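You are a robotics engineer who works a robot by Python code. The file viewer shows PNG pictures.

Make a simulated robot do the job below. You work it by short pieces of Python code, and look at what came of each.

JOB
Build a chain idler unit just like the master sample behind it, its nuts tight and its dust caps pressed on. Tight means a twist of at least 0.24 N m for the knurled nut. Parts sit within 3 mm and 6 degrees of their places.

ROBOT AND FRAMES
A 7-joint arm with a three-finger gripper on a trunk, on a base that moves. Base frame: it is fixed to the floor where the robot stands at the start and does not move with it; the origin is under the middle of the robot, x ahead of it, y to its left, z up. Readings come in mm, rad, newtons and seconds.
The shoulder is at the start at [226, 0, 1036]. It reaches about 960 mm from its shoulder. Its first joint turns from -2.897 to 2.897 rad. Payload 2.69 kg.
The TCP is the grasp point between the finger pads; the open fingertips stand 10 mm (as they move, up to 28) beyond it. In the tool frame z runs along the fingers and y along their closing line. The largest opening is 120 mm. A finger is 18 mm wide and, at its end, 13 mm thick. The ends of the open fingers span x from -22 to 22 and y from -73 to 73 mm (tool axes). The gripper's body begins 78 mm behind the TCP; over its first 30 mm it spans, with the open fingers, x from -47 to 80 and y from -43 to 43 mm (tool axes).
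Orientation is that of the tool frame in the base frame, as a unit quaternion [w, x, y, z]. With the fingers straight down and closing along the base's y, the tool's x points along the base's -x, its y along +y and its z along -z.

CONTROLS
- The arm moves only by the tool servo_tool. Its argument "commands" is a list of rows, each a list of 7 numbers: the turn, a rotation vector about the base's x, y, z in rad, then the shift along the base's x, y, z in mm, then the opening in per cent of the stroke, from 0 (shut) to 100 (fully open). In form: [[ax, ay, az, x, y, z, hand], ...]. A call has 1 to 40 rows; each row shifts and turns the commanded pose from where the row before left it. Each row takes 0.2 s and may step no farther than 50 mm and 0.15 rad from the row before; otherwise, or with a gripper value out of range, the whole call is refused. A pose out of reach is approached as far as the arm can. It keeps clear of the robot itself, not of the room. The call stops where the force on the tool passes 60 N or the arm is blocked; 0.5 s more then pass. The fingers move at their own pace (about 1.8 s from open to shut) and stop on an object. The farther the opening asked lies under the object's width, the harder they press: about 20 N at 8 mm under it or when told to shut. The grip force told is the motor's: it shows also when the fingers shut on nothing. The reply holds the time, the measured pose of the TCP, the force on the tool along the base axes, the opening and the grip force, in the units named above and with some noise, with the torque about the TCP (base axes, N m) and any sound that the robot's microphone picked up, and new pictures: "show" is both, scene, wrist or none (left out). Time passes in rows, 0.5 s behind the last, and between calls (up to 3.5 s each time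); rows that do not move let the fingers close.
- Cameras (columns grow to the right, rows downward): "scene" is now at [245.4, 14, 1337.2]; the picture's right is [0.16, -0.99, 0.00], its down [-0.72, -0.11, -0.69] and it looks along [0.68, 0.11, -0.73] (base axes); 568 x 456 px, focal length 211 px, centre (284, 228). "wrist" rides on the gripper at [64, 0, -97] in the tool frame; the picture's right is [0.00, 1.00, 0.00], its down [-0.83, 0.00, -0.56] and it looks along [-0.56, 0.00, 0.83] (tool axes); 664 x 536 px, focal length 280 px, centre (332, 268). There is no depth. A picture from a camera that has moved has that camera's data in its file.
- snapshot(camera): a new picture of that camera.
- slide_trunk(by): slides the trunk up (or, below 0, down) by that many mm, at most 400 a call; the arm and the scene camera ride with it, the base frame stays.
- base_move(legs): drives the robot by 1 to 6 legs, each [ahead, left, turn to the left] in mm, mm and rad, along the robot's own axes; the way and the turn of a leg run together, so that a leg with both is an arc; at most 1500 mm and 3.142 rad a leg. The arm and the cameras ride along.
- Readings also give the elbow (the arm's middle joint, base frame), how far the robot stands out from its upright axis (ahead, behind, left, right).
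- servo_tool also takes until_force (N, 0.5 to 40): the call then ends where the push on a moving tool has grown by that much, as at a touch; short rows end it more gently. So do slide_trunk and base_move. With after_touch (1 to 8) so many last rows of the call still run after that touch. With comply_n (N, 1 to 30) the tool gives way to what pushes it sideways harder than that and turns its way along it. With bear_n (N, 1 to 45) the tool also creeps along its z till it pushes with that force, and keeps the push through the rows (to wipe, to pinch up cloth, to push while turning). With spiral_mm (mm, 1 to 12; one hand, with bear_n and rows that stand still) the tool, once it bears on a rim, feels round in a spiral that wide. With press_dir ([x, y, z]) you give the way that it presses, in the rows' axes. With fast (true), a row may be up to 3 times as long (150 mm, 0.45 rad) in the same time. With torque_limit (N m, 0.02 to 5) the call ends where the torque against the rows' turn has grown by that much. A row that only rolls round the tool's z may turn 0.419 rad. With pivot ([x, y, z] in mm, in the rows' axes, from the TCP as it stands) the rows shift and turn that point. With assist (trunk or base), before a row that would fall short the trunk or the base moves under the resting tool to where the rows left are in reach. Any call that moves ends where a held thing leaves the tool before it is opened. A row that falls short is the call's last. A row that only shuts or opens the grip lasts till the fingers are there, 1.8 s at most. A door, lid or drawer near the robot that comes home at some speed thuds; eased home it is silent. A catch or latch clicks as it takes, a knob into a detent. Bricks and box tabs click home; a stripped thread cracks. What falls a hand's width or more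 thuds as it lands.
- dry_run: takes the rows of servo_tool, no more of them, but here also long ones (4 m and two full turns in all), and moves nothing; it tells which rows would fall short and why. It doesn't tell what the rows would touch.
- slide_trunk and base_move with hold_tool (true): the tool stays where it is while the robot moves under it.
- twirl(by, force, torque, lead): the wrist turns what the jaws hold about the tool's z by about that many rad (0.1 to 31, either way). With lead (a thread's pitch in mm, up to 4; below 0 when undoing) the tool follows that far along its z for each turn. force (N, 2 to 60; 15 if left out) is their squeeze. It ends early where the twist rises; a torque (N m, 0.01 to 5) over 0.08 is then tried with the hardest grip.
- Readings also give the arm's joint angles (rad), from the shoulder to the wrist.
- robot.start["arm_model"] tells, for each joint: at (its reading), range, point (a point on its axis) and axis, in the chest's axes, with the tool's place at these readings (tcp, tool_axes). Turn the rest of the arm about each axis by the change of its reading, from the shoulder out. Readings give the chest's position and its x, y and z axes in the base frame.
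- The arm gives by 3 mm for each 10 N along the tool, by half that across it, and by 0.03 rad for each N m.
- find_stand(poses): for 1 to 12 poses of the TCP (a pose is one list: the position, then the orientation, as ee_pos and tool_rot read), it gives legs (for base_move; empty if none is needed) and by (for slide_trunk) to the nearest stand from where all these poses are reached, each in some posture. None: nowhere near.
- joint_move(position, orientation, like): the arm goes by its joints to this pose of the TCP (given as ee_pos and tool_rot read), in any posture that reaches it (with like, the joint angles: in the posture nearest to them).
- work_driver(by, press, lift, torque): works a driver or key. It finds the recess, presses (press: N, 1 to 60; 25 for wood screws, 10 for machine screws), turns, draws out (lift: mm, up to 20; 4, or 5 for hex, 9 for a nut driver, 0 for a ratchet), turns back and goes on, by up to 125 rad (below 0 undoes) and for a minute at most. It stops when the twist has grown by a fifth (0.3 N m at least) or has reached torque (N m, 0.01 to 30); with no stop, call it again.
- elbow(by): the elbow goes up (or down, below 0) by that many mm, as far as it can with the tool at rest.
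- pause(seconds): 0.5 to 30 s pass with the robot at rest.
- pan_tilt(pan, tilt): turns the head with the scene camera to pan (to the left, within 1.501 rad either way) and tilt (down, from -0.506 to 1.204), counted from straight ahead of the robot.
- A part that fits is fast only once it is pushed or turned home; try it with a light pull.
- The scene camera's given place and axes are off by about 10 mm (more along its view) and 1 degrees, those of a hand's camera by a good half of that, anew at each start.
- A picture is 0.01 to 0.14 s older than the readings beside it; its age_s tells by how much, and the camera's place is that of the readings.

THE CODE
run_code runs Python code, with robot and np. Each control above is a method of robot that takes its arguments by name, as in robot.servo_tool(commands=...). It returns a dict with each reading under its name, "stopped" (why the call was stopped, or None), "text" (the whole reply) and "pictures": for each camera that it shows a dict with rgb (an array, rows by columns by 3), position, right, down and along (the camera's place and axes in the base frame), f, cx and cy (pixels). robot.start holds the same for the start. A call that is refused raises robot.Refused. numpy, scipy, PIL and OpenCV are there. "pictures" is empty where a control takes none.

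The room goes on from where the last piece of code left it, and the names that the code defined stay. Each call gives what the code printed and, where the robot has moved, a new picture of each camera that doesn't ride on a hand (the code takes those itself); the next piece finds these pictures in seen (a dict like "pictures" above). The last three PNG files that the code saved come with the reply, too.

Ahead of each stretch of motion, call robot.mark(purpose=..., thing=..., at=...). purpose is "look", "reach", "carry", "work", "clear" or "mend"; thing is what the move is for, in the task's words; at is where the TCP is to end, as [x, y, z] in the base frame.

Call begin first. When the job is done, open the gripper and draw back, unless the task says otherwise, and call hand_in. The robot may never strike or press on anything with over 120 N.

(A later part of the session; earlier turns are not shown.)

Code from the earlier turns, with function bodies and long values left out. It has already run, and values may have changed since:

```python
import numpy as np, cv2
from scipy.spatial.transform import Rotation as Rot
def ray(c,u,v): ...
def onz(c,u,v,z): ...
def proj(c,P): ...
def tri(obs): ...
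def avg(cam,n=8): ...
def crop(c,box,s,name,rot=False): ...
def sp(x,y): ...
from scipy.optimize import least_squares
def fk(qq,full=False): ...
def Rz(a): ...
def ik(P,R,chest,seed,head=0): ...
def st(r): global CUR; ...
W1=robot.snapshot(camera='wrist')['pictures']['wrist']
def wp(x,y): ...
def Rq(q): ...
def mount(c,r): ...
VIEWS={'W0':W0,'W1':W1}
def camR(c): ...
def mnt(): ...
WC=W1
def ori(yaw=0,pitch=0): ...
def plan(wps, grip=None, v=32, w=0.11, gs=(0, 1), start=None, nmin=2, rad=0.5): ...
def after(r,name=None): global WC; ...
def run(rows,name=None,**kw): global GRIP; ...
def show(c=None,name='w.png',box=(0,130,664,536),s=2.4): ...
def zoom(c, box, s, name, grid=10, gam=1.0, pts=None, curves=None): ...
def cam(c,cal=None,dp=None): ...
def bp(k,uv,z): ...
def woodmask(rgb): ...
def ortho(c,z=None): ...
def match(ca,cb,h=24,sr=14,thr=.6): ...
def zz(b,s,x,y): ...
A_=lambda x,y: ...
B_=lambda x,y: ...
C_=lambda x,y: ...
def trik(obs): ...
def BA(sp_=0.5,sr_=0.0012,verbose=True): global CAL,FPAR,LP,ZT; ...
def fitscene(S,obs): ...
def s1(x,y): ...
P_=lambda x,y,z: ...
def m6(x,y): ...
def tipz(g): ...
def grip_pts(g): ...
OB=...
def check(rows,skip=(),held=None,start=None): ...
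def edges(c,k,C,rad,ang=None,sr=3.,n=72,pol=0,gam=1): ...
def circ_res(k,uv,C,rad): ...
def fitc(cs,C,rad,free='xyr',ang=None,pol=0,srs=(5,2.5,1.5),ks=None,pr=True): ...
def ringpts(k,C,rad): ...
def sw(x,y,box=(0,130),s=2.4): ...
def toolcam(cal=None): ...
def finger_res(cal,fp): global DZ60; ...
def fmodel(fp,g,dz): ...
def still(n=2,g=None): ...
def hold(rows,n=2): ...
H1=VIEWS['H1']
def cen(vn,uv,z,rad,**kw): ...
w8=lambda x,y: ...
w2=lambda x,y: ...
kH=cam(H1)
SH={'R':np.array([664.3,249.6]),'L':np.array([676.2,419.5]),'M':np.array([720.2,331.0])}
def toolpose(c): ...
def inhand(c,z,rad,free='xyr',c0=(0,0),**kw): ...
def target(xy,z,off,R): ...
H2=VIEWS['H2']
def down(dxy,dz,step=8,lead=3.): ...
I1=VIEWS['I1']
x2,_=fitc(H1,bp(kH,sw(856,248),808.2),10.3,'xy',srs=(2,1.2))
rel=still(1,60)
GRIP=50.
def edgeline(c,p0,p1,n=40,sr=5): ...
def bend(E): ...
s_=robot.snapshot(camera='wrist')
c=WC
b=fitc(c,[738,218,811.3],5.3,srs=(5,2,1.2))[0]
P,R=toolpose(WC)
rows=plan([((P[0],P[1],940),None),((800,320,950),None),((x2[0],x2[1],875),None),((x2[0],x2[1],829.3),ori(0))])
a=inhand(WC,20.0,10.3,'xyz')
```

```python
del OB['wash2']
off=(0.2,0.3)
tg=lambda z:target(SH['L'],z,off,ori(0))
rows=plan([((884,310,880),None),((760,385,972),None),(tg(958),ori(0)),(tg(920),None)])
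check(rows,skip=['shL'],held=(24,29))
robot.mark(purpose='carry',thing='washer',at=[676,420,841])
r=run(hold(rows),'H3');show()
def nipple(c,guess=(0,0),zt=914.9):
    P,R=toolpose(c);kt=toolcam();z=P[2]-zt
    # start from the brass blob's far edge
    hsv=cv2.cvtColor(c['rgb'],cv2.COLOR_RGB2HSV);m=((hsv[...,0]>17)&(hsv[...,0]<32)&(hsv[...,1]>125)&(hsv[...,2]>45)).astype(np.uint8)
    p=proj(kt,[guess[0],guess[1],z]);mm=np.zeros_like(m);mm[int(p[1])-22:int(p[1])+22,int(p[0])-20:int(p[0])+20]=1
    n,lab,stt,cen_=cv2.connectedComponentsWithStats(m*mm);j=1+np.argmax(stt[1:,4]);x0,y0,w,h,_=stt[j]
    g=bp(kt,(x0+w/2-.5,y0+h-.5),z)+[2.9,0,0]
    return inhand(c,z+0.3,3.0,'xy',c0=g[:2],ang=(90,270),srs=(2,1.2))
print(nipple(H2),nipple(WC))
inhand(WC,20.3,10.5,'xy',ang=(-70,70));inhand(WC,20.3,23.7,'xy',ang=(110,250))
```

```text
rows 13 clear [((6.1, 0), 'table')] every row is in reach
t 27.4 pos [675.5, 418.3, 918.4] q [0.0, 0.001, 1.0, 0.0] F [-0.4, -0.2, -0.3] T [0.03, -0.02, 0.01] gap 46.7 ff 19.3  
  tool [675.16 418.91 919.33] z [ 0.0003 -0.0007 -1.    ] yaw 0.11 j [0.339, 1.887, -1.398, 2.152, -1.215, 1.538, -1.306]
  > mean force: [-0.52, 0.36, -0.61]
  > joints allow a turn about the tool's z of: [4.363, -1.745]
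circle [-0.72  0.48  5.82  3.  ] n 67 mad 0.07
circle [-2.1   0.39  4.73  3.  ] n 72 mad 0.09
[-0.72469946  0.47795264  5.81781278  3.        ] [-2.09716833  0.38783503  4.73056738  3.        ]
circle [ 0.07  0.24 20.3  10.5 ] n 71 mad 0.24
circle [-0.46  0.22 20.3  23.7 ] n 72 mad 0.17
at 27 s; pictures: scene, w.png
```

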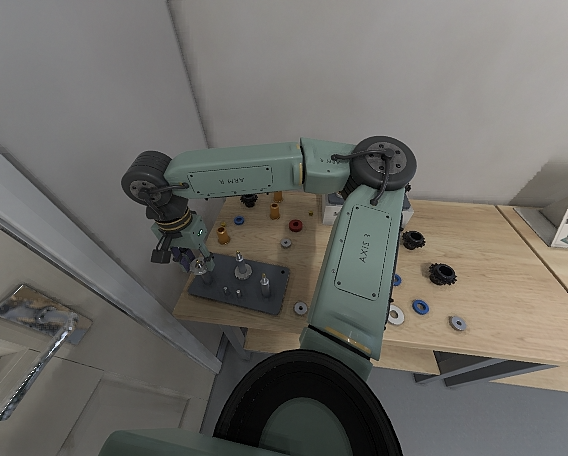

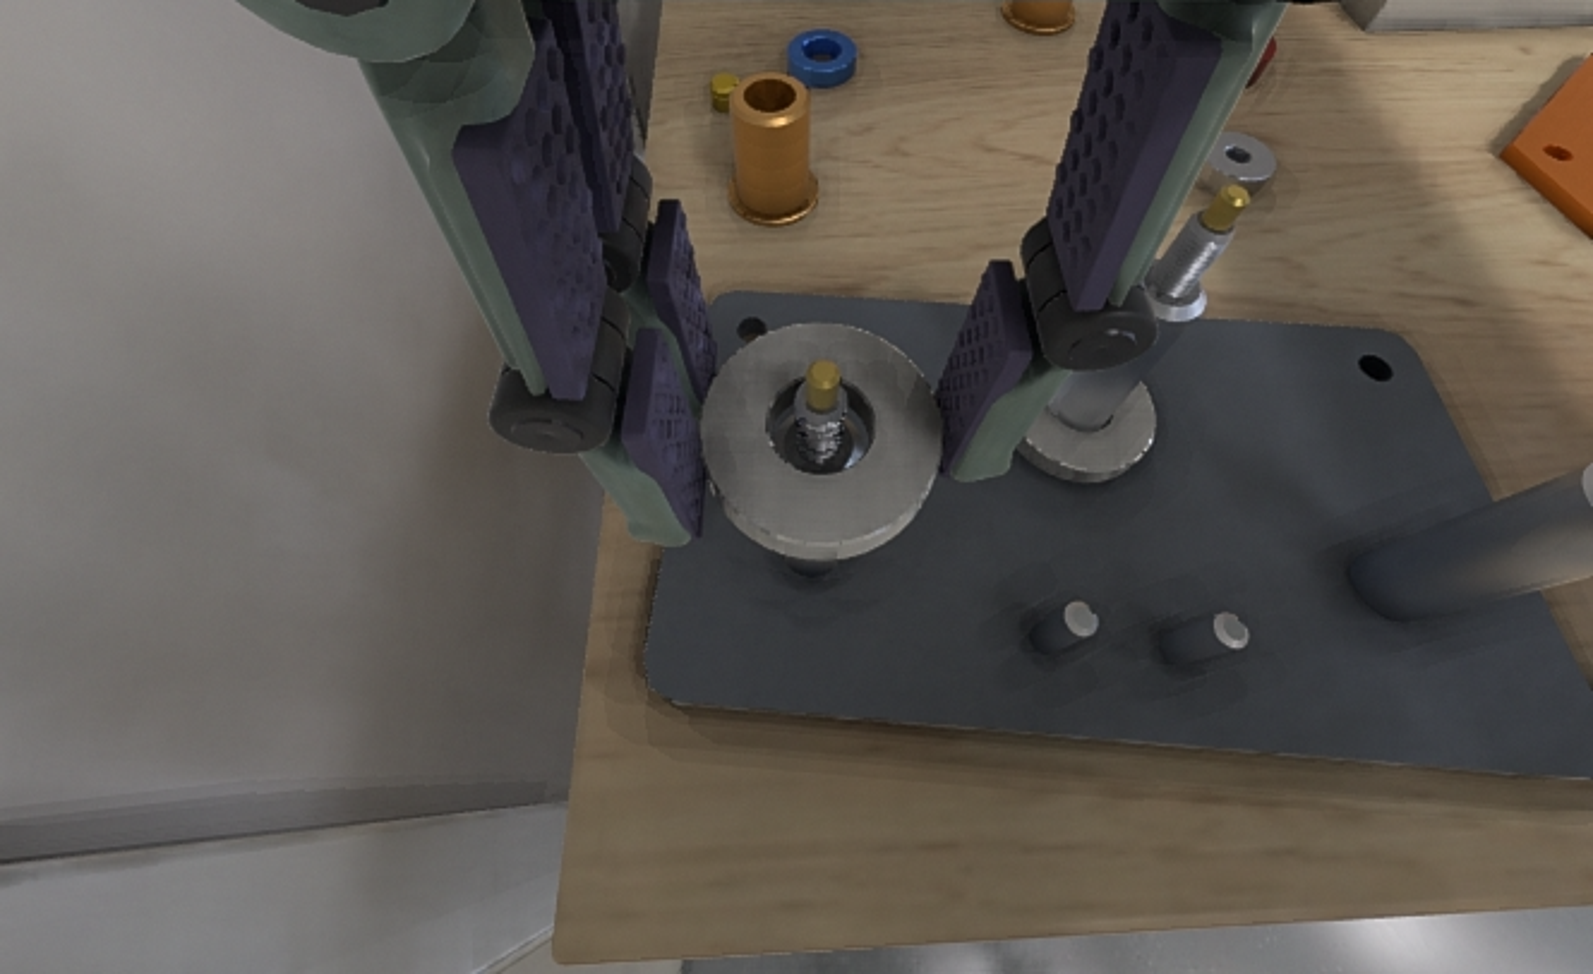

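```python
PO=np.array([670.25,334.55]);PU=np.array([0.99755,-0.0699]);PV=np.array([0.0699,0.99755])
def pl(u,v,z): return np.r_[PO+u*PU+v*PV,z]
SH={'L':pl(0,85,0)[:2],'R':pl(0,-85,0)[:2],'M':pl(50,0,0)[:2]};print(SH)
FE={'hL':(pl(76.8,112,811.3),5.37,None),'hR':(pl(76.8,-112,811.3),5.37,None),'pL':(pl(-22,18,839.8),4.02,None),'pR':(pl(-22,-18,839.8),4.02,None)}
for n in SH: FE['n'+n]=(np.r_[SH[n],914.6],3.0,'far');FE['s'+n]=(np.r_[SH[n],882.3],10.03,'near')
def locate(c,feats,sp_=1.5,sr_=.0015,pr=True):
    dp=np.zeros(6)
    for sr in (4,2,1.2):
        k=cam(c,dp=dp);E={}
        for n in feats:
            C,rad,ang=FE[n]
            if ang in ('far','near'):
                a=np.degrees(np.arctan2(*(C[:2]-k['position'][:2])[::-1]))+(180 if ang=='near' else 0);ang=(a-90,a+90)
            E[n]=edges(c,k,C,rad,ang,sr,n=36)
        def f(x,det=False):
            k=cam(c,dp=x);o={n:circ_res(k,E[n],*FE[n][:2]) for n in feats if len(E[n])}
            return o if det else np.concatenate([v/.3 for v in o.values()]+[np.tile(x[:3]/sp_,4),np.tile(x[3:]/sr_,4)])
        dp=least_squares(f,dp,loss='cauchy',x_scale=[1,1,1,.003,.003,.003]).x
    c['dp']=dp
    if pr: print('dp',dp.round(4),{n:(len(v),float(np.median(abs(v)).round(2))) for n,v in f(dp,True).items()},'tool',toolpose(c)[0].round(2))
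locate(H2,['hL','hR','pL','pR','sL','sR','nM']);locate(VIEWS['I2'],['hL','hR','pL','pR','sM'])
locate(WC,['hR','pL','pR','nM','nL'])
def corr(xy,off,zo=25):
    P,R=toolpose(WC);return (np.array(xy)-(P+R@[off[0],off[1],zo])[:2])
print(corr(SH['L'],(0,0.3)))
```

```text
{'L': array([676.1915 , 419.34175]), 'R': array([664.3085 , 249.75825]), 'M': array([720.1275, 331.055 ])}
dp [-0.099   0.7584 -0.682  -0.0001 -0.0022  0.0013] {'hL': (36, 0.23), 'hR': (36, 0.18), 'pL': (36, 0.14), 'pR': (36, 0.24), 'sL': (36, 0.1), 'sR': (35, 0.11), 'nM': (33, 0.17)} tool [719.84 330.58 919.88]
dp [ 0.1694  0.9777  0.2829  0.0009 -0.0046  0.004 ] {'hL': (36, 0.19), 'hR': (22, 0.54), 'pL': (36, 0.27), 'pR': (11, 0.52), 'sM': (35, 0.11)} tool [720.66 330.55 840.27]
dp [-3.1269 -0.3248 -0.8095  0.0091 -0.0178 -0.0078] {'hR': (36, 0.08), 'pL': (36, 0.25), 'pR': (36, 0.3), 'nM': (23, 0.4), 'nL': (36, 0.1)} tool [673.72 418.95 919.66]
[ 2.01244428 -0.12132622]
at 27 s; pictures: none, as the robot has not moved
```

```python
def locate(c,feats,sp_=1.5,sr_=.0015,pr=True):
    dp=np.zeros(6);rob=lambda r:np.sign(r)*np.sqrt(np.log1p(r*r))
    for sr in (4,2,1.2):
        k=cam(c,dp=dp);E={}
        for n in feats:
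            C,rad,ang=FE[n]
            if ang in ('far','near'):
                a=np.degrees(np.arctan2(*(C[:2]-k['position'][:2])[::-1]))+(180 if ang=='near' else 0);ang=(a-90,a+90)
            E[n]=edges(c,k,C,rad,ang,sr,n=36)
        def f(x,det=False):
            k=cam(c,dp=x);o={n:circ_res(k,E[n],*FE[n][:2]) for n in feats if len(E[n])}
            return o if det else np.concatenate([rob(v/(.3*sr))*.4 for v in o.values()]+[x[:3]/sp_,x[3:]/sr_])
        dp=least_squares(f,dp,x_scale=[1,1,1,.003,.003,.003]).x
    c['dp']=dp
    if pr: print('dp',dp.round(4),{n:(len(v),float(np.median(abs(v)).round(2))) for n,v in f(dp,True).items()},'tool',toolpose(c)[0].round(2))
FE['pL']=(FE['pL'][0],4.02,'near');FE['pR']=(FE['pR'][0],4.02,'near')
locate(H2,['hL','hR','pL','pR','sL','sR','nM']);locate(VIEWS['I2'],['hL','hR','pL','sM'])
locate(WC,['hR','pL','pR','nM','nL']);d=corr(SH['L'],(0,0.3));print(d)
k=cam(WC);zoom(WC,(60,200,400,420),4,'w.png',grid=50,curves=[ringpts(k,*FE[n][:2]) for n in FE])
```

```text
dp [ 0.0665  0.7738 -0.6282 -0.0001 -0.0011  0.0012] {'hL': (36, 0.26), 'hR': (36, 0.14), 'pL': (36, 0.11), 'pR': (36, 0.16), 'sL': (36, 0.11), 'sR': (35, 0.1), 'nM': (34, 0.23)} tool [719.9  330.58 919.86]
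dp [ 0.4169  1.1786  0.4601 -0.0011 -0.001   0.0007] {'hL': (28, 0.72), 'hR': (36, 0.18), 'pL': (36, 0.19), 'sM': (34, 0.21)} tool [720.57 330.34 840.22]
dp [-0.5873  0.7132 -1.0364  0.0004 -0.0007 -0.0023] {'hR': (35, 0.49), 'pL': (36, 0.07), 'pR': (36, 0.47), 'nM': (36, 0.52), 'nL': (33, 0.52)} tool [674.63 419.51 918.34]
[ 1.53788178 -0.46433941]
at 27 s; pictures: w.png
```

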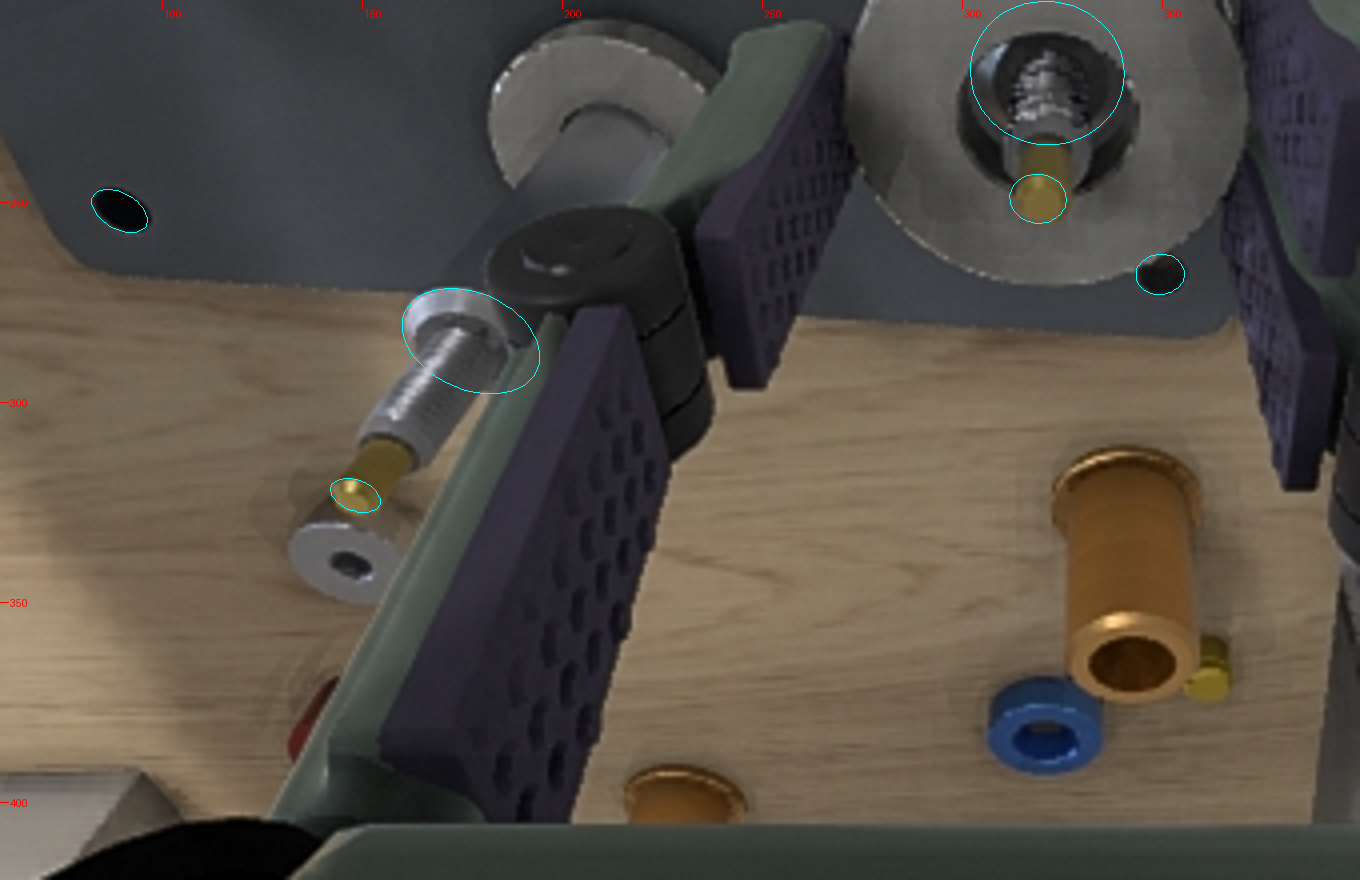

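```python
P,R=toolpose(WC)
r=run(down((1.5,-0.2),P[2]-840.8),'I3',until_force=10);show()
x3,_=fitc(W1,[664.5,-80,808.2],10.3,'xy',srs=(3,1.5))
```

```text
t 31.0 pos [677.0, 417.7, 841.8] q [-0.003, 0.0, 1.0, 0.001] F [-8.6, 2.9, 2.1] T [0.09, 0.15, -0.01] gap 46.4 ff 18.5  
  tool [675.99 417.89 843.08] z [-0.0083  0.0044 -1.    ] yaw 0.01 j [0.323, 1.799, -1.566, 2.197, -1.375, 1.436, -1.281]
  > joints allow a turn about the tool's z of: [4.363, -1.745]
circle [664.84 -80.09 808.2   10.3 ] n 72 mad 0.11
at 31 s; pictures: scene, w.png
```

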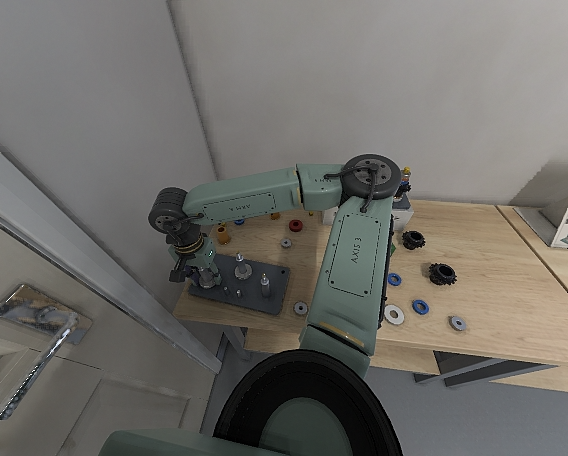

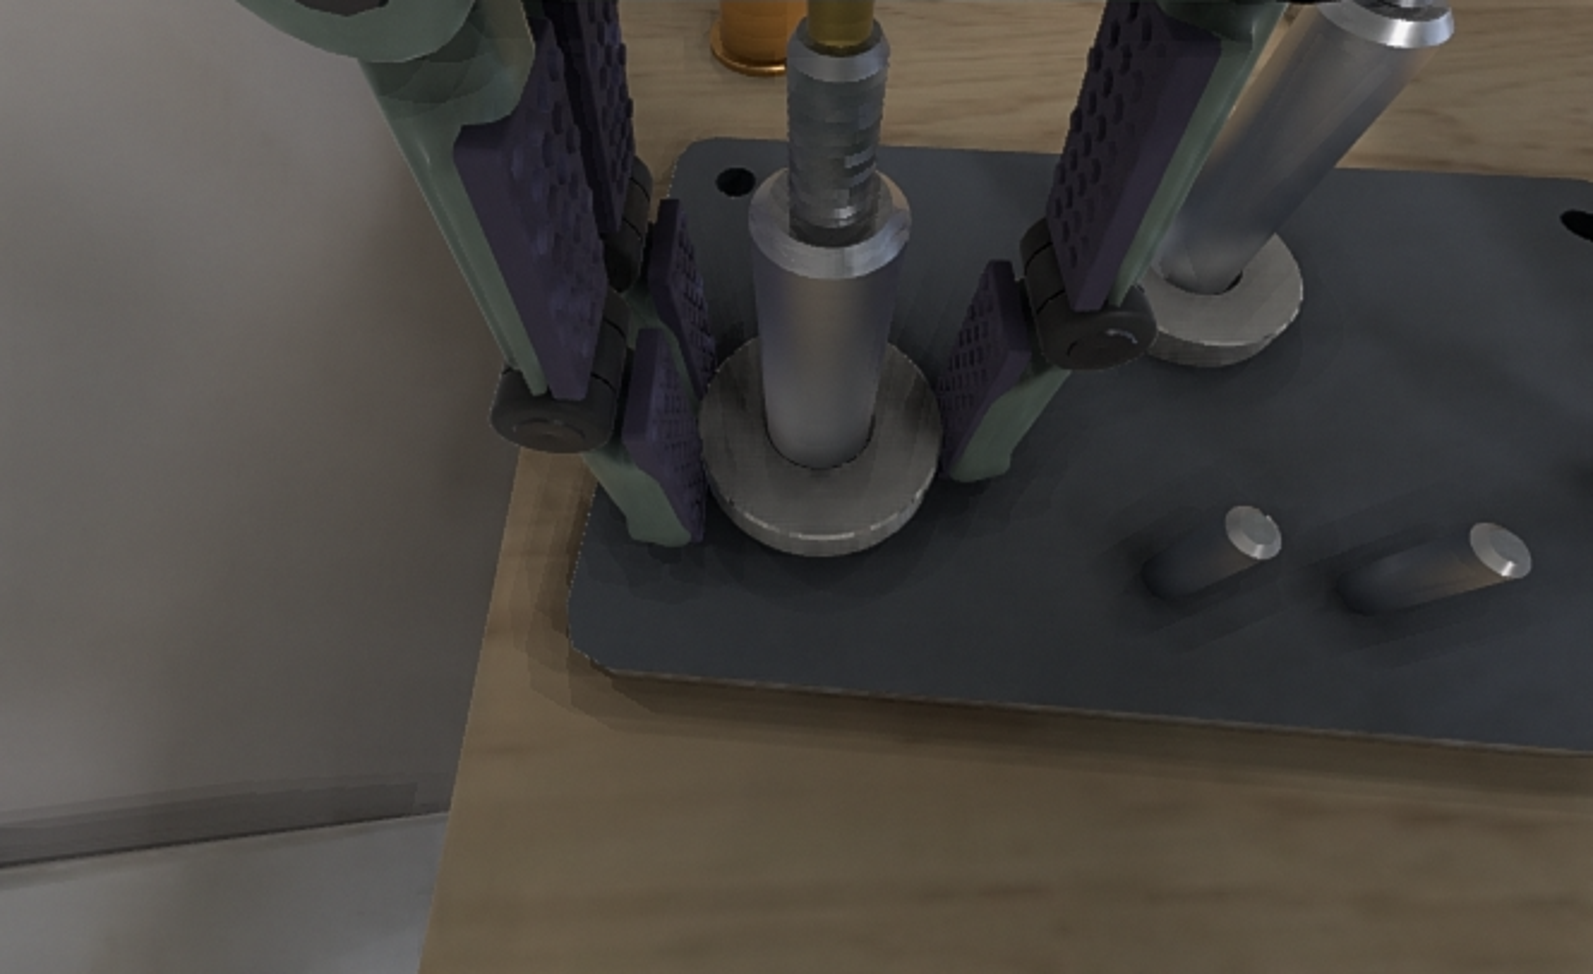

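```python
robot.mark(purpose='clear',thing='washer',at=[676,419,950])
r=run(still(1,60),'I4');locate(WC,['hL','pL','pR','sL']);fitc(WC,[*SH['L'],820.6],24,'xyz',ang=(100,260))
P,R=toolpose(WC)
rows=plan([((P[0],P[1],945),None),((700,330,975),None),((725,130,960),None),((x3[0],x3[1],875),ori(0)),((x3[0],x3[1],829.3),None)])
OB['wash3']=(x3[0],x3[1],24,808)
check(rows,skip=['wash3'])
```

```text
t 32.5 pos [676.8, 417.8, 841.6] q [-0.003, 0.0, 1.0, 0.001] F [-0.5, 0.5, 0.3] T [-0.01, 0.01, -0.03] gap 59.6 ff 0.1  
  tool [675.88 417.94 842.8 ] z [-0.008   0.0041 -1.    ] yaw -0.02 j [0.321, 1.799, -1.564, 2.199, -1.375, 1.436, -1.279]
  > mean force: [-0.28, -0.03, -0.55]
  > joints allow a turn about the tool's z of: [4.363, -1.745]
dp [-0.4733  0.5979  0.399   0.0008 -0.0006 -0.0002] {'hL': (34, 0.11), 'pL': (9, 0.38), 'pR': (8, 0.71), 'sL': (36, 0.1)} tool [675.47 418.61 843.24]
circle [675.4  419.3  821.07  24.  ] n 70 mad 0.12
rows 23 clear [((6.4, 22), 'table'), ((11.9, 0), 'shL'), ((15.4, 22), 'cap3'), ((21.0, 22), 'blue2')] every row is in reach
at 32 s; pictures: scene
```

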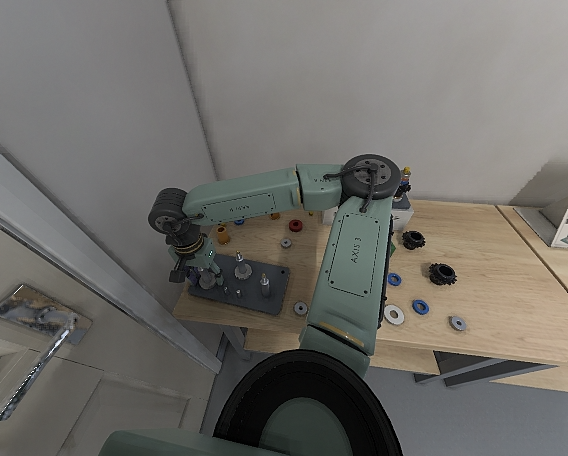

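```python
CMDP=np.array([677.0,418.2,841.8]);CMDR=ori(0);ELOG=[]
def rawpose(c):
    t,M=mnt();R=camR(c)@M.T;return c['position']-R@t,R
def run(rows,name=None,**kw):
    global GRIP,CMDP,CMDR
    r=robot.servo_tool(commands=rows,show='wrist',**kw);GRIP=rows[-1][6]
    after(r,name);P,R=rawpose(WC)
    for x in rows: CMDP=CMDP+np.array(x[3:6]);CMDR=Rot.from_rotvec(x[:3]).as_matrix()@CMDR
    e=P-CMDP;er=Rot.from_matrix(R@CMDR.T).as_rotvec()
    print('  e_cam',e.round(2),'e_ee',(np.array(r['ee_pos'])-CMDP).round(2),'erot',er.round(4));ELOG.append((name,CMDP.copy(),e,np.array(r['ee_pos'])-CMDP,er))
    if r['stopped'] or any(k in kw for k in ('comply_n','bear_n')): anchor()
    return r
def anchor():
    global CMDP,CMDR
    P,R=rawpose(WC);CMDP=(P+np.array(CUR['ee_pos']))/2;CMDR=R
def go(wps,**kw): return plan(wps,start=(CMDP,CMDR),**kw)
rows=go([((CMDP[0]-1,CMDP[1],945),None),((700,330,975),None),((725,130,960),None),((x3[0],x3[1],875),ori(0)),((x3[0],x3[1],829.3),None)])
robot.mark(purpose='reach',thing='washer',at=[665,-80,829])
r=run(hold(rows,1)+still(1,36)+still(2,36),'G3');show()
a=inhand(WC,20.0,10.3,'xyz');inhand(WC,20.0,24,'xyz',ang=(100,260))
```

```text
t 38.5 pos [664.0, -78.8, 828.1] q [-0.003, -0.001, 1.0, -0.002] F [-0.1, -0.4, 1.7] T [-0.03, -0.03, 0.0] gap 46.4 ff 20.0  
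  tool [663.41 -78.52 828.23] z [-0.0059 -0.0027 -1.    ] yaw 0.16 j [1.871, 1.555, -1.463, 2.347, -1.506, 1.663, -2.669]
  > mean force: [0.0, 0.03, 0.41]
  > joints allow a turn about the tool's z of: [5.585, -0.175]
  e_cam [-1.43  1.57 -1.07] e_ee [-0.84  1.29 -1.2 ] erot [-0.0026  0.0059  0.0029]
circle [ 0.55  0.53 19.58 10.3 ] n 72 mad 0.12
circle [-0.41  0.31 20.81 24.  ] n 71 mad 0.15
at 39 s; pictures: scene, w.png
```

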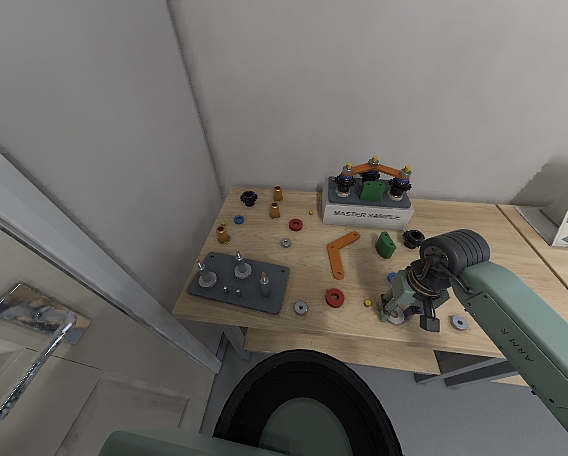

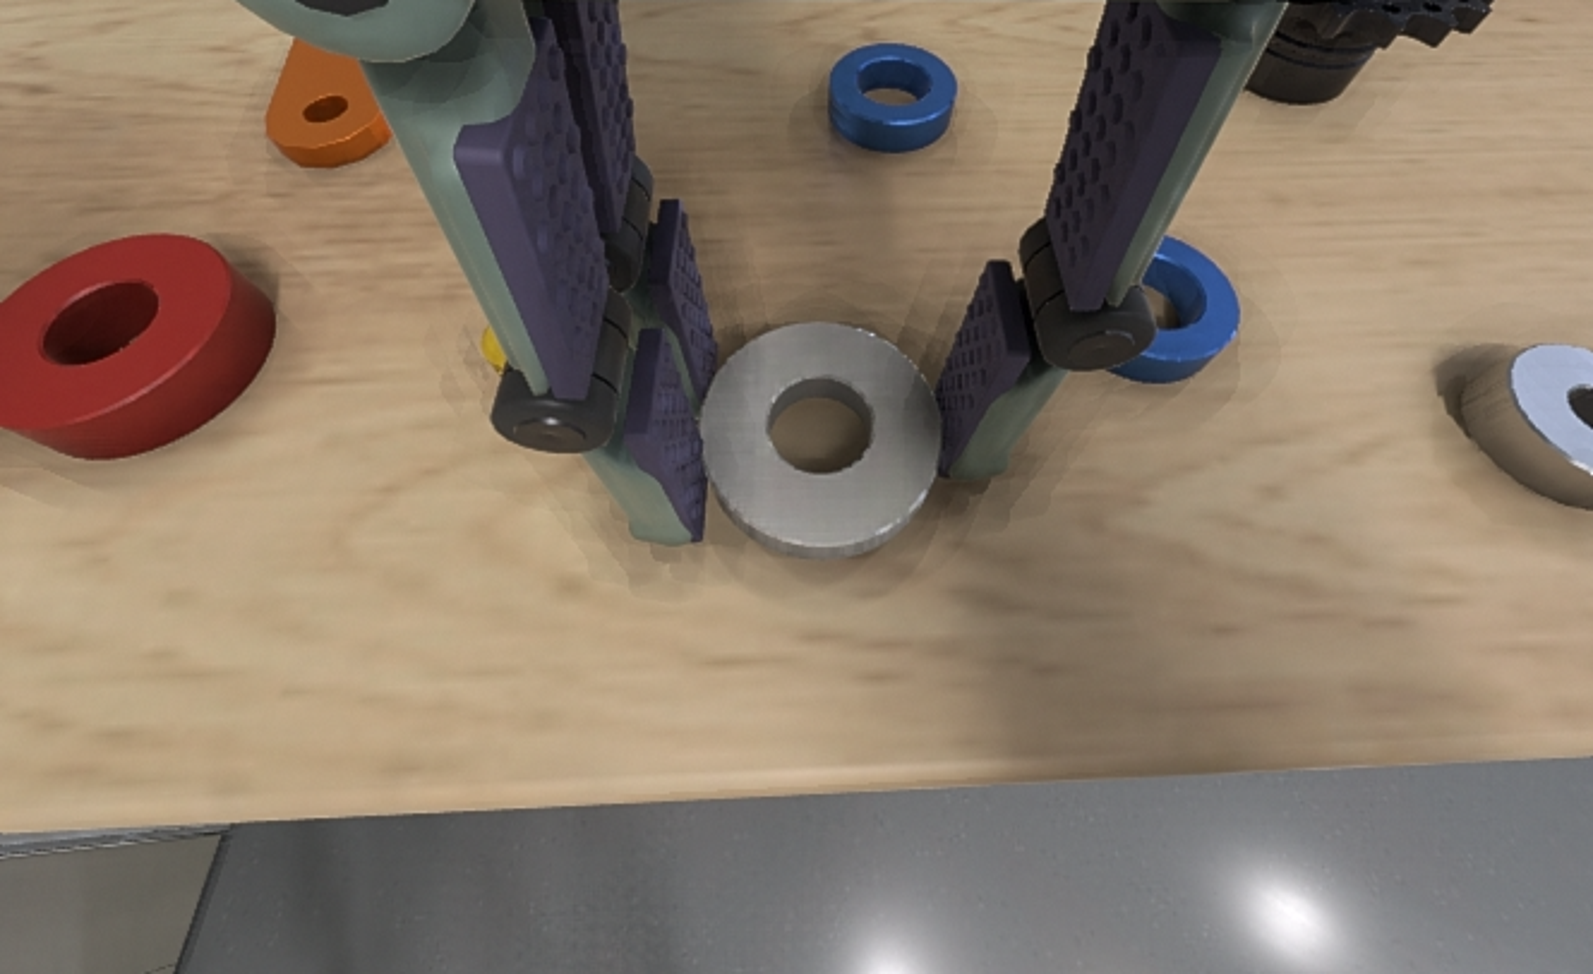

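```python
del OB['wash3']
CMDP=CMDP+[-0.6,0.8,-0.6];CMDR=Rot.from_rotvec([-0.002,0.004,0.0015]).as_matrix()@CMDR
tg=lambda z:target(SH['R'],z,(0,.3),ori(0))
rows=go([((672,-70,880),None),((700,130,965),None),(tg(960),ori(0)),(tg(920),None)])
check(rows,skip=['shR'],held=(24,29))
robot.mark(purpose='carry',thing='washer',at=[664,250,841])
r=run(hold(rows),'H4');show()
locate(WC,['hL','pL','pR','nM','nR']);print(nipple(WC));d=corr(SH['R'],(0,0.3));print(d)
```

```text
rows 16 clear [((4.7, 0), 'table'), ((19.1, 0), 'cap3')] every row is in reach
t 42.2 pos [664.2, 249.8, 921.6] q [0.003, -0.001, 1.0, 0.001] F [-0.2, 0.6, -0.1] T [0.0, -0.01, 0.0] gap 46.4 ff 19.7  
  tool [663.65 248.69 919.23] z [ 0.0046  0.0019 -1.    ] yaw 0.09 j [0.93, 1.855, -1.225, 2.468, -1.131, 1.553, -1.56]
  > mean force: [0.05, 0.06, -0.69]
  > joints allow a turn about the tool's z of: [4.712, -1.571]
  e_cam [-0.66 -0.76 -0.77] e_ee [-0.11  0.34  1.6 ] erot [ 0.0019 -0.0046  0.0015]
dp [-0.4993 -0.3903  0.7508  0.0005 -0.0004  0.0016] {'hL': (36, 0.37), 'pL': (36, 0.49), 'pR': (36, 0.06), 'nM': (11, 0.57), 'nR': (27, 0.45)} tool [663.19 248.45 920.01]
circle [-0.86  0.5   5.41  3.  ] n 69 mad 0.16
[-0.86250571  0.49635411  5.40877708  3.        ]
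[1.00021572 0.94464179]
at 42 s; pictures: scene, w.png
```

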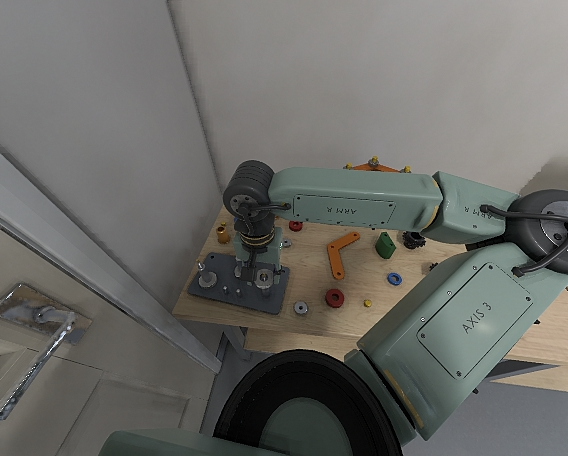

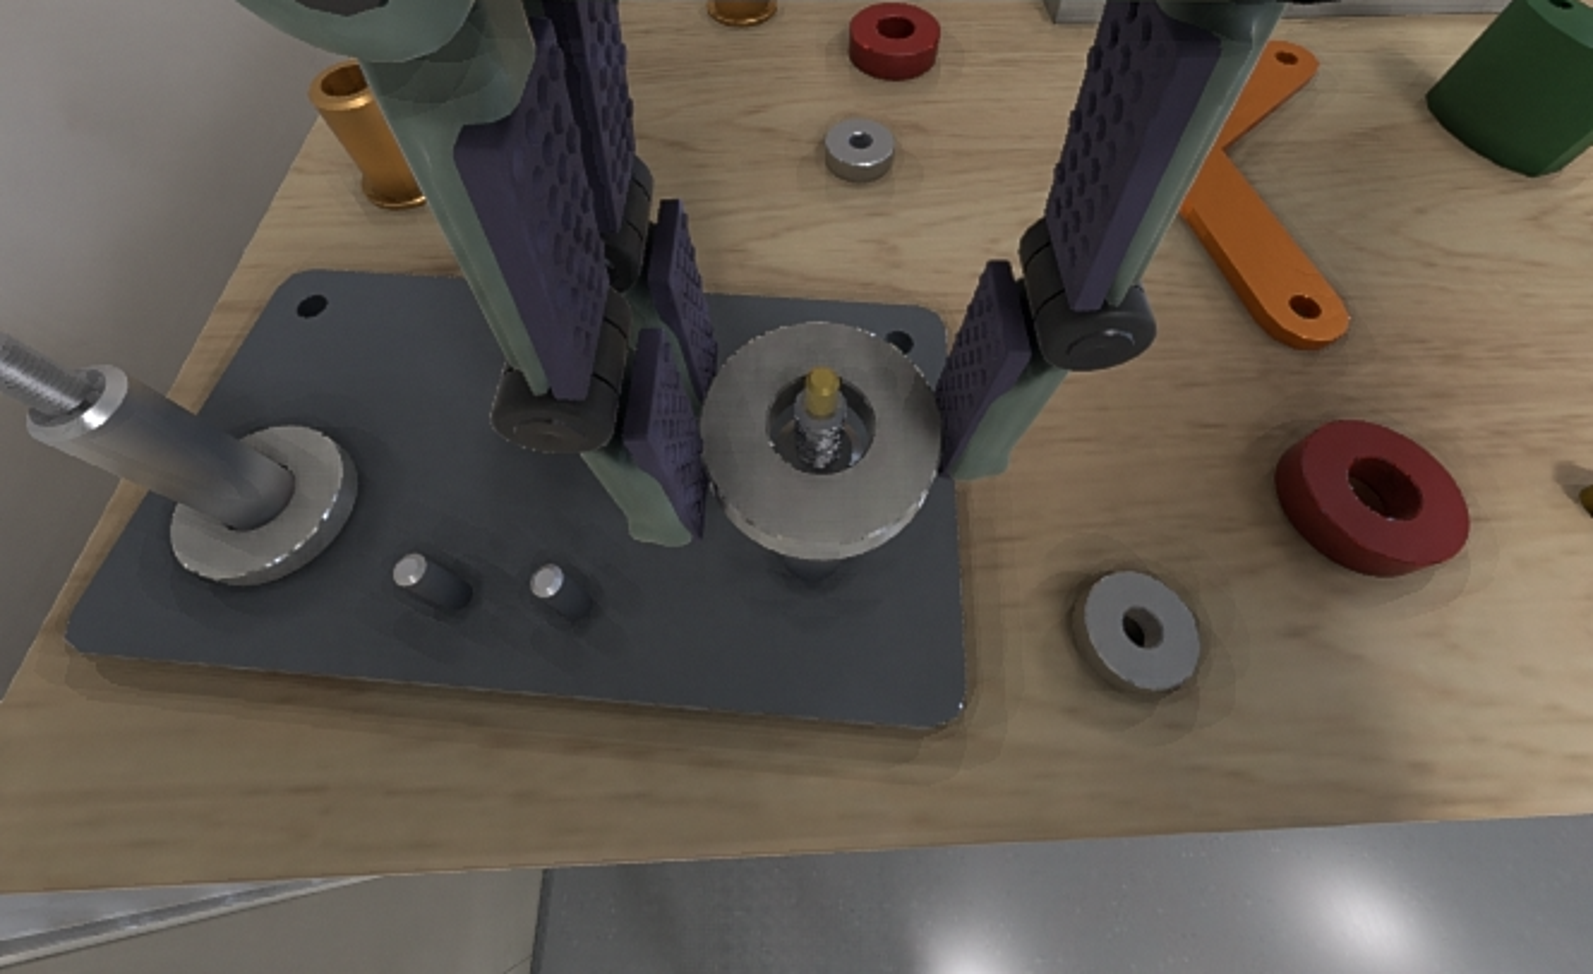

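```python
P,R=toolpose(WC)
rows=down((0.7,0.3),P[2]-840.8);print(robot.dry_run(commands=rows)['text'])
r=run(rows,'I5',until_force=10,comply_n=2);show()
```

```text
every row is in reach
t 45.8 pos [663.8, 248.7, 840.9] q [0.003, -0.001, 1.0, 0.001] F [0.0, 0.0, 0.2] T [0.0, 0.02, 0.06] gap 46.4 ff 19.9  
  tool [664.03 249.43 840.52] z [ 0.0026  0.0024 -1.    ] yaw 0.2 j [0.901, 1.785, -1.477, 2.532, -1.375, 1.447, -1.515]
  > joints allow a turn about the tool's z of: [4.538, -1.396]
  e_cam [-0.98 -0.33 -0.27] e_ee [-1.21 -1.06  0.11] erot [ 0.0024 -0.0026  0.0034]
at 46 s; pictures: scene, w.png
```

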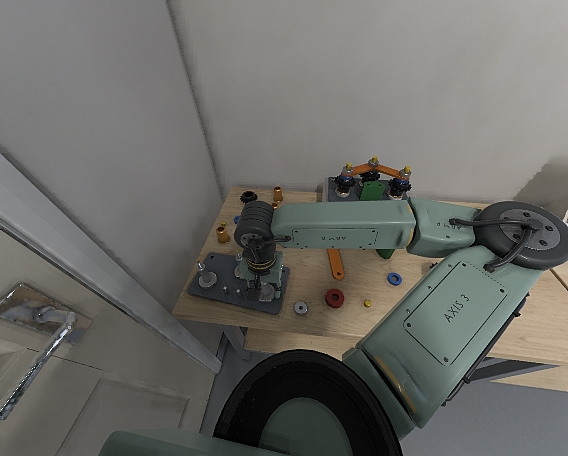

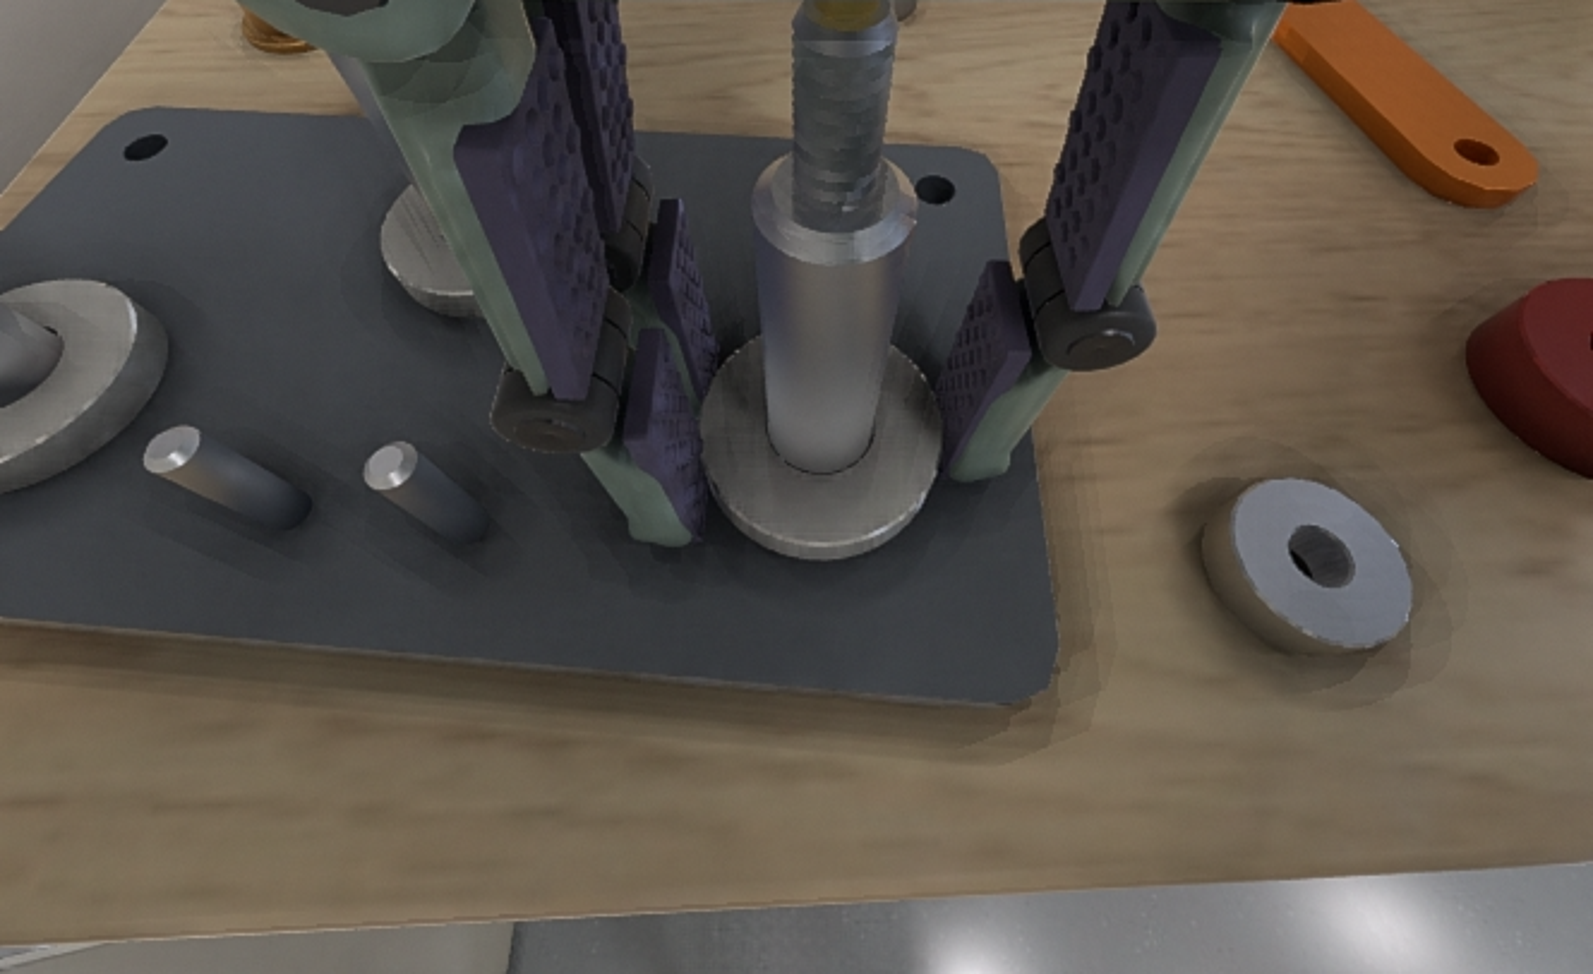

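```python
robot.mark(purpose='clear',thing='washer',at=[664,250,945])
r=run(still(1,56),'I6')
locate(WC,['hL','hR','pL','pR','sR'],sr_=np.array([.002,.002,.01]))
V=VIEWS
kP=cam(V['P1b']);kG=cam(V['G1'])
xa,_=fitc([V['P1b'],V['G1']],bp(kG,sw(186,292),856),10.3,'xyzr',srs=(4,2,1.2))
fitc([V['G1']],xa[:3]-[0,0,2],15,'r',ang=(0,360),srs=(4,2,1.2))
fitc([V['G1']],[xa[0],xa[1],800],19,'r',ang=(150,250),srs=(4,2,1.2))
xb,_=fitc([H1],bp(kH,sw(885,76),xa[2]),xa[3],'xy',srs=(2,1.2))
fitc([V['G2']],[xb[0],xb[1],800],19,'xyr',ang=(90,270),srs=(4,2,1.2))
xc_,_=fitc([V['H3']],bp(cam(V['H3']),sw(770,95),xa[2]),xa[3],'xy',srs=(2,1.2))
fitc([V['H3']],[xc_[0],xc_[1],800],19,'xyr',ang=(90,270),srs=(4,2,1.2))
```

```text
t 46.3 pos [663.6, 248.7, 840.9] q [0.003, -0.001, 1.0, 0.001] F [-1.0, -0.3, 0.6] T [0.02, 0.03, -0.01] gap 56.2 ff 0.1  
  tool [663.94 249.32 840.56] z [ 0.0031  0.0027 -1.    ] yaw 0.19 j [0.901, 1.785, -1.477, 2.532, -1.375, 1.447, -1.515]
  > mean force: [-0.04, -0.1, 0.24]
  > joints allow a turn about the tool's z of: [4.538, -1.396]
  e_cam [ 0.03  0.26 -0.15] e_ee [-0.32 -0.36  0.19] erot [ 0.0003 -0.0005 -0.0002]
dp [ 0.8852 -0.4535 -0.6452 -0.0044 -0.0018  0.0073] {'hL': (7, 0.69), 'hR': (32, 0.29), 'pL': (36, 0.08), 'pR': (34, 0.32), 'sR': (31, 0.33)} tool [665.   248.91 840.03]
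circle [1076.01  293.17  852.4    10.15] n 144 mad 0.08
circle [1076.01  293.17  850.4    15.74] n 53 mad 0.27
circle [1076.01  293.17  800.     18.5 ] n 68 mad 0.21
circle [977.9  288.05 852.4   10.15] n 72 mad 0.15
circle [977.83 288.49 800.    19.04] n 54 mad 0.16
circle [836.01 435.42 852.4   10.15] n 72 mad 0.09
circle [841.9  437.1  800.    22.13] n 56 mad 0.14
at 46 s; pictures: scene
```

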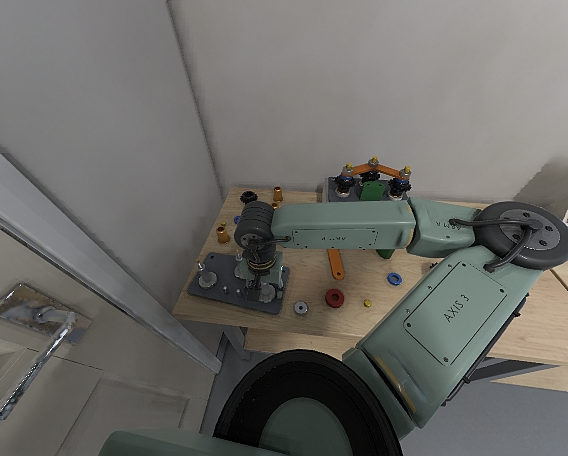

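```python
PL=np.array([670.25,334.55,-0.06996])
def pl(u,v,z,p=None):
    p=PL if p is None else p;c,s=np.cos(p[2]),np.sin(p[2]);return np.array([p[0]+c*u-s*v,p[1]+s*u+c*v,z])
SU={'L':(0,85),'R':(0,-85),'M':(50,0)}
FE={'hL':((76.8,112,811.3),5.37,None),'hR':((76.8,-112,811.3),5.37,None),'pL':((-22,18,839.8),4.02,'near'),'pR':((-22,-18,839.8),4.02,'near')}
for n in SU: FE['n'+n]=((*SU[n],914.6),3.0,'far');FE['s'+n]=((*SU[n],882.3),10.03,'near');FE['w'+n]=((*SU[n],811.3),24,'near')
def platefit(c,feats,pr=True,draw=None,srs=(5,2.5,1.2),sp_=(2,2,.006)):
    x=np.zeros(6);rob=lambda r:np.sign(r)*np.sqrt(np.log1p(r*r))
    K=lambda x:cam(c,dp=np.r_[0,0,x[3],x[4],x[5],0])
    for sr in srs:
        k=K(x);E={}
        for n in feats:
            C,rad,ang=FE[n];C=pl(*C,PL+x[:3])
            if ang in ('far','near'):
                a=np.degrees(np.arctan2(*(C[:2]-k['position'][:2])[::-1]))+(180 if ang=='near' else 0);ang=(a-90,a+90)
            E[n]=edges(c,k,C,rad,ang,sr,n=36)
        def f(x,det=False):
            k=K(x);o={n:circ_res(k,E[n],pl(*FE[n][0],PL+x[:3]),FE[n][1]) for n in feats if len(E[n])}
            return o if det else np.concatenate([rob(v/(.3*sr))*.4 for v in o.values()]+[x/[*sp_,.9,.0015,.0015]])
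        x=least_squares(f,x,x_scale=[1,1,.005,1,.003,.003]).x
    c['dp']=np.r_[0,0,x[3],x[4],x[5],0];p=PL+x[:3];c['PL']=p
    if pr: print('plate',p.round(4),x[3:].round(4),{n:(len(v),float(np.median(abs(v)).round(2))) for n,v in f(x,True).items()},'tool',toolpose(c)[0].round(2))
    if draw: zoom(c,(0,0,664,420),2,draw,grid=50,curves=[ringpts(K(x),pl(*FE[n][0],p),FE[n][1]) for n in feats])
    return p
platefit(H2,['hL','hR','pL','pR','sL','sR','nM']);platefit(V['I2'],['hL','hR','pL','sM']);platefit(V['H3'],['hR','pL','pR','nM','nL']);platefit(V['I4'],['hL','pL','pR','sL','wM'])
platefit(V['H4'],['hL','pL','pR','nR','sL','wL'],draw='a.png');platefit(V['I6'],['hL','hR','pL','pR','sR'],draw='w.png')
```

```text
plate [670.1871 333.7665  -0.0713] [-0.6205 -0.0001 -0.0011] {'hL': (36, 0.25), 'hR': (36, 0.14), 'pL': (36, 0.11), 'pR': (36, 0.16), 'sL': (36, 0.09), 'sR': (35, 0.08), 'nM': (34, 0.23)} tool [720.02 329.68 919.86]
plate [669.8565 333.3809  -0.0713] [ 0.4663 -0.0008 -0.0012] {'hL': (34, 0.69), 'hR': (36, 0.21), 'pL': (36, 0.2), 'sM': (35, 0.19)} tool [720.36 329.09 840.24]
plate [671.1022 333.8609  -0.0652] [-1.1465 -0.0001 -0.001 ] {'hR': (36, 0.49), 'pL': (36, 0.08), 'pR': (36, 0.31), 'nM': (36, 0.4), 'nL': (28, 0.3)} tool [675.44 418.84 918.25]
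plate [670.0125 333.9988  -0.0658] [-1.108   0.0029 -0.0009] {'hL': (32, 0.52), 'pL': (35, 0.37), 'pR': (36, 0.14), 'sL': (32, 0.14), 'wM': (5, 0.85)} tool [676.   418.19 841.93]
plate [670.7139 334.7883  -0.0724] [ 0.5822  0.0009 -0.0003] {'hL': (36, 0.3), 'pL': (36, 0.53), 'pR': (36, 0.2), 'nR': (29, 0.41), 'sL': (34, 0.17), 'wL': (35, 0.24)} tool [663.65 248.7  919.88]
plate [670.03   334.9221  -0.077 ] [-0.6184 -0.002  -0.0012] {'hL': (4, 0.84), 'hR': (34, 0.48), 'pL': (36, 0.13), 'pR': (34, 0.2), 'sR': (17, 0.3)} tool [664.05 249.13 840.02]
at 46 s; pictures: a.png, w.png
```

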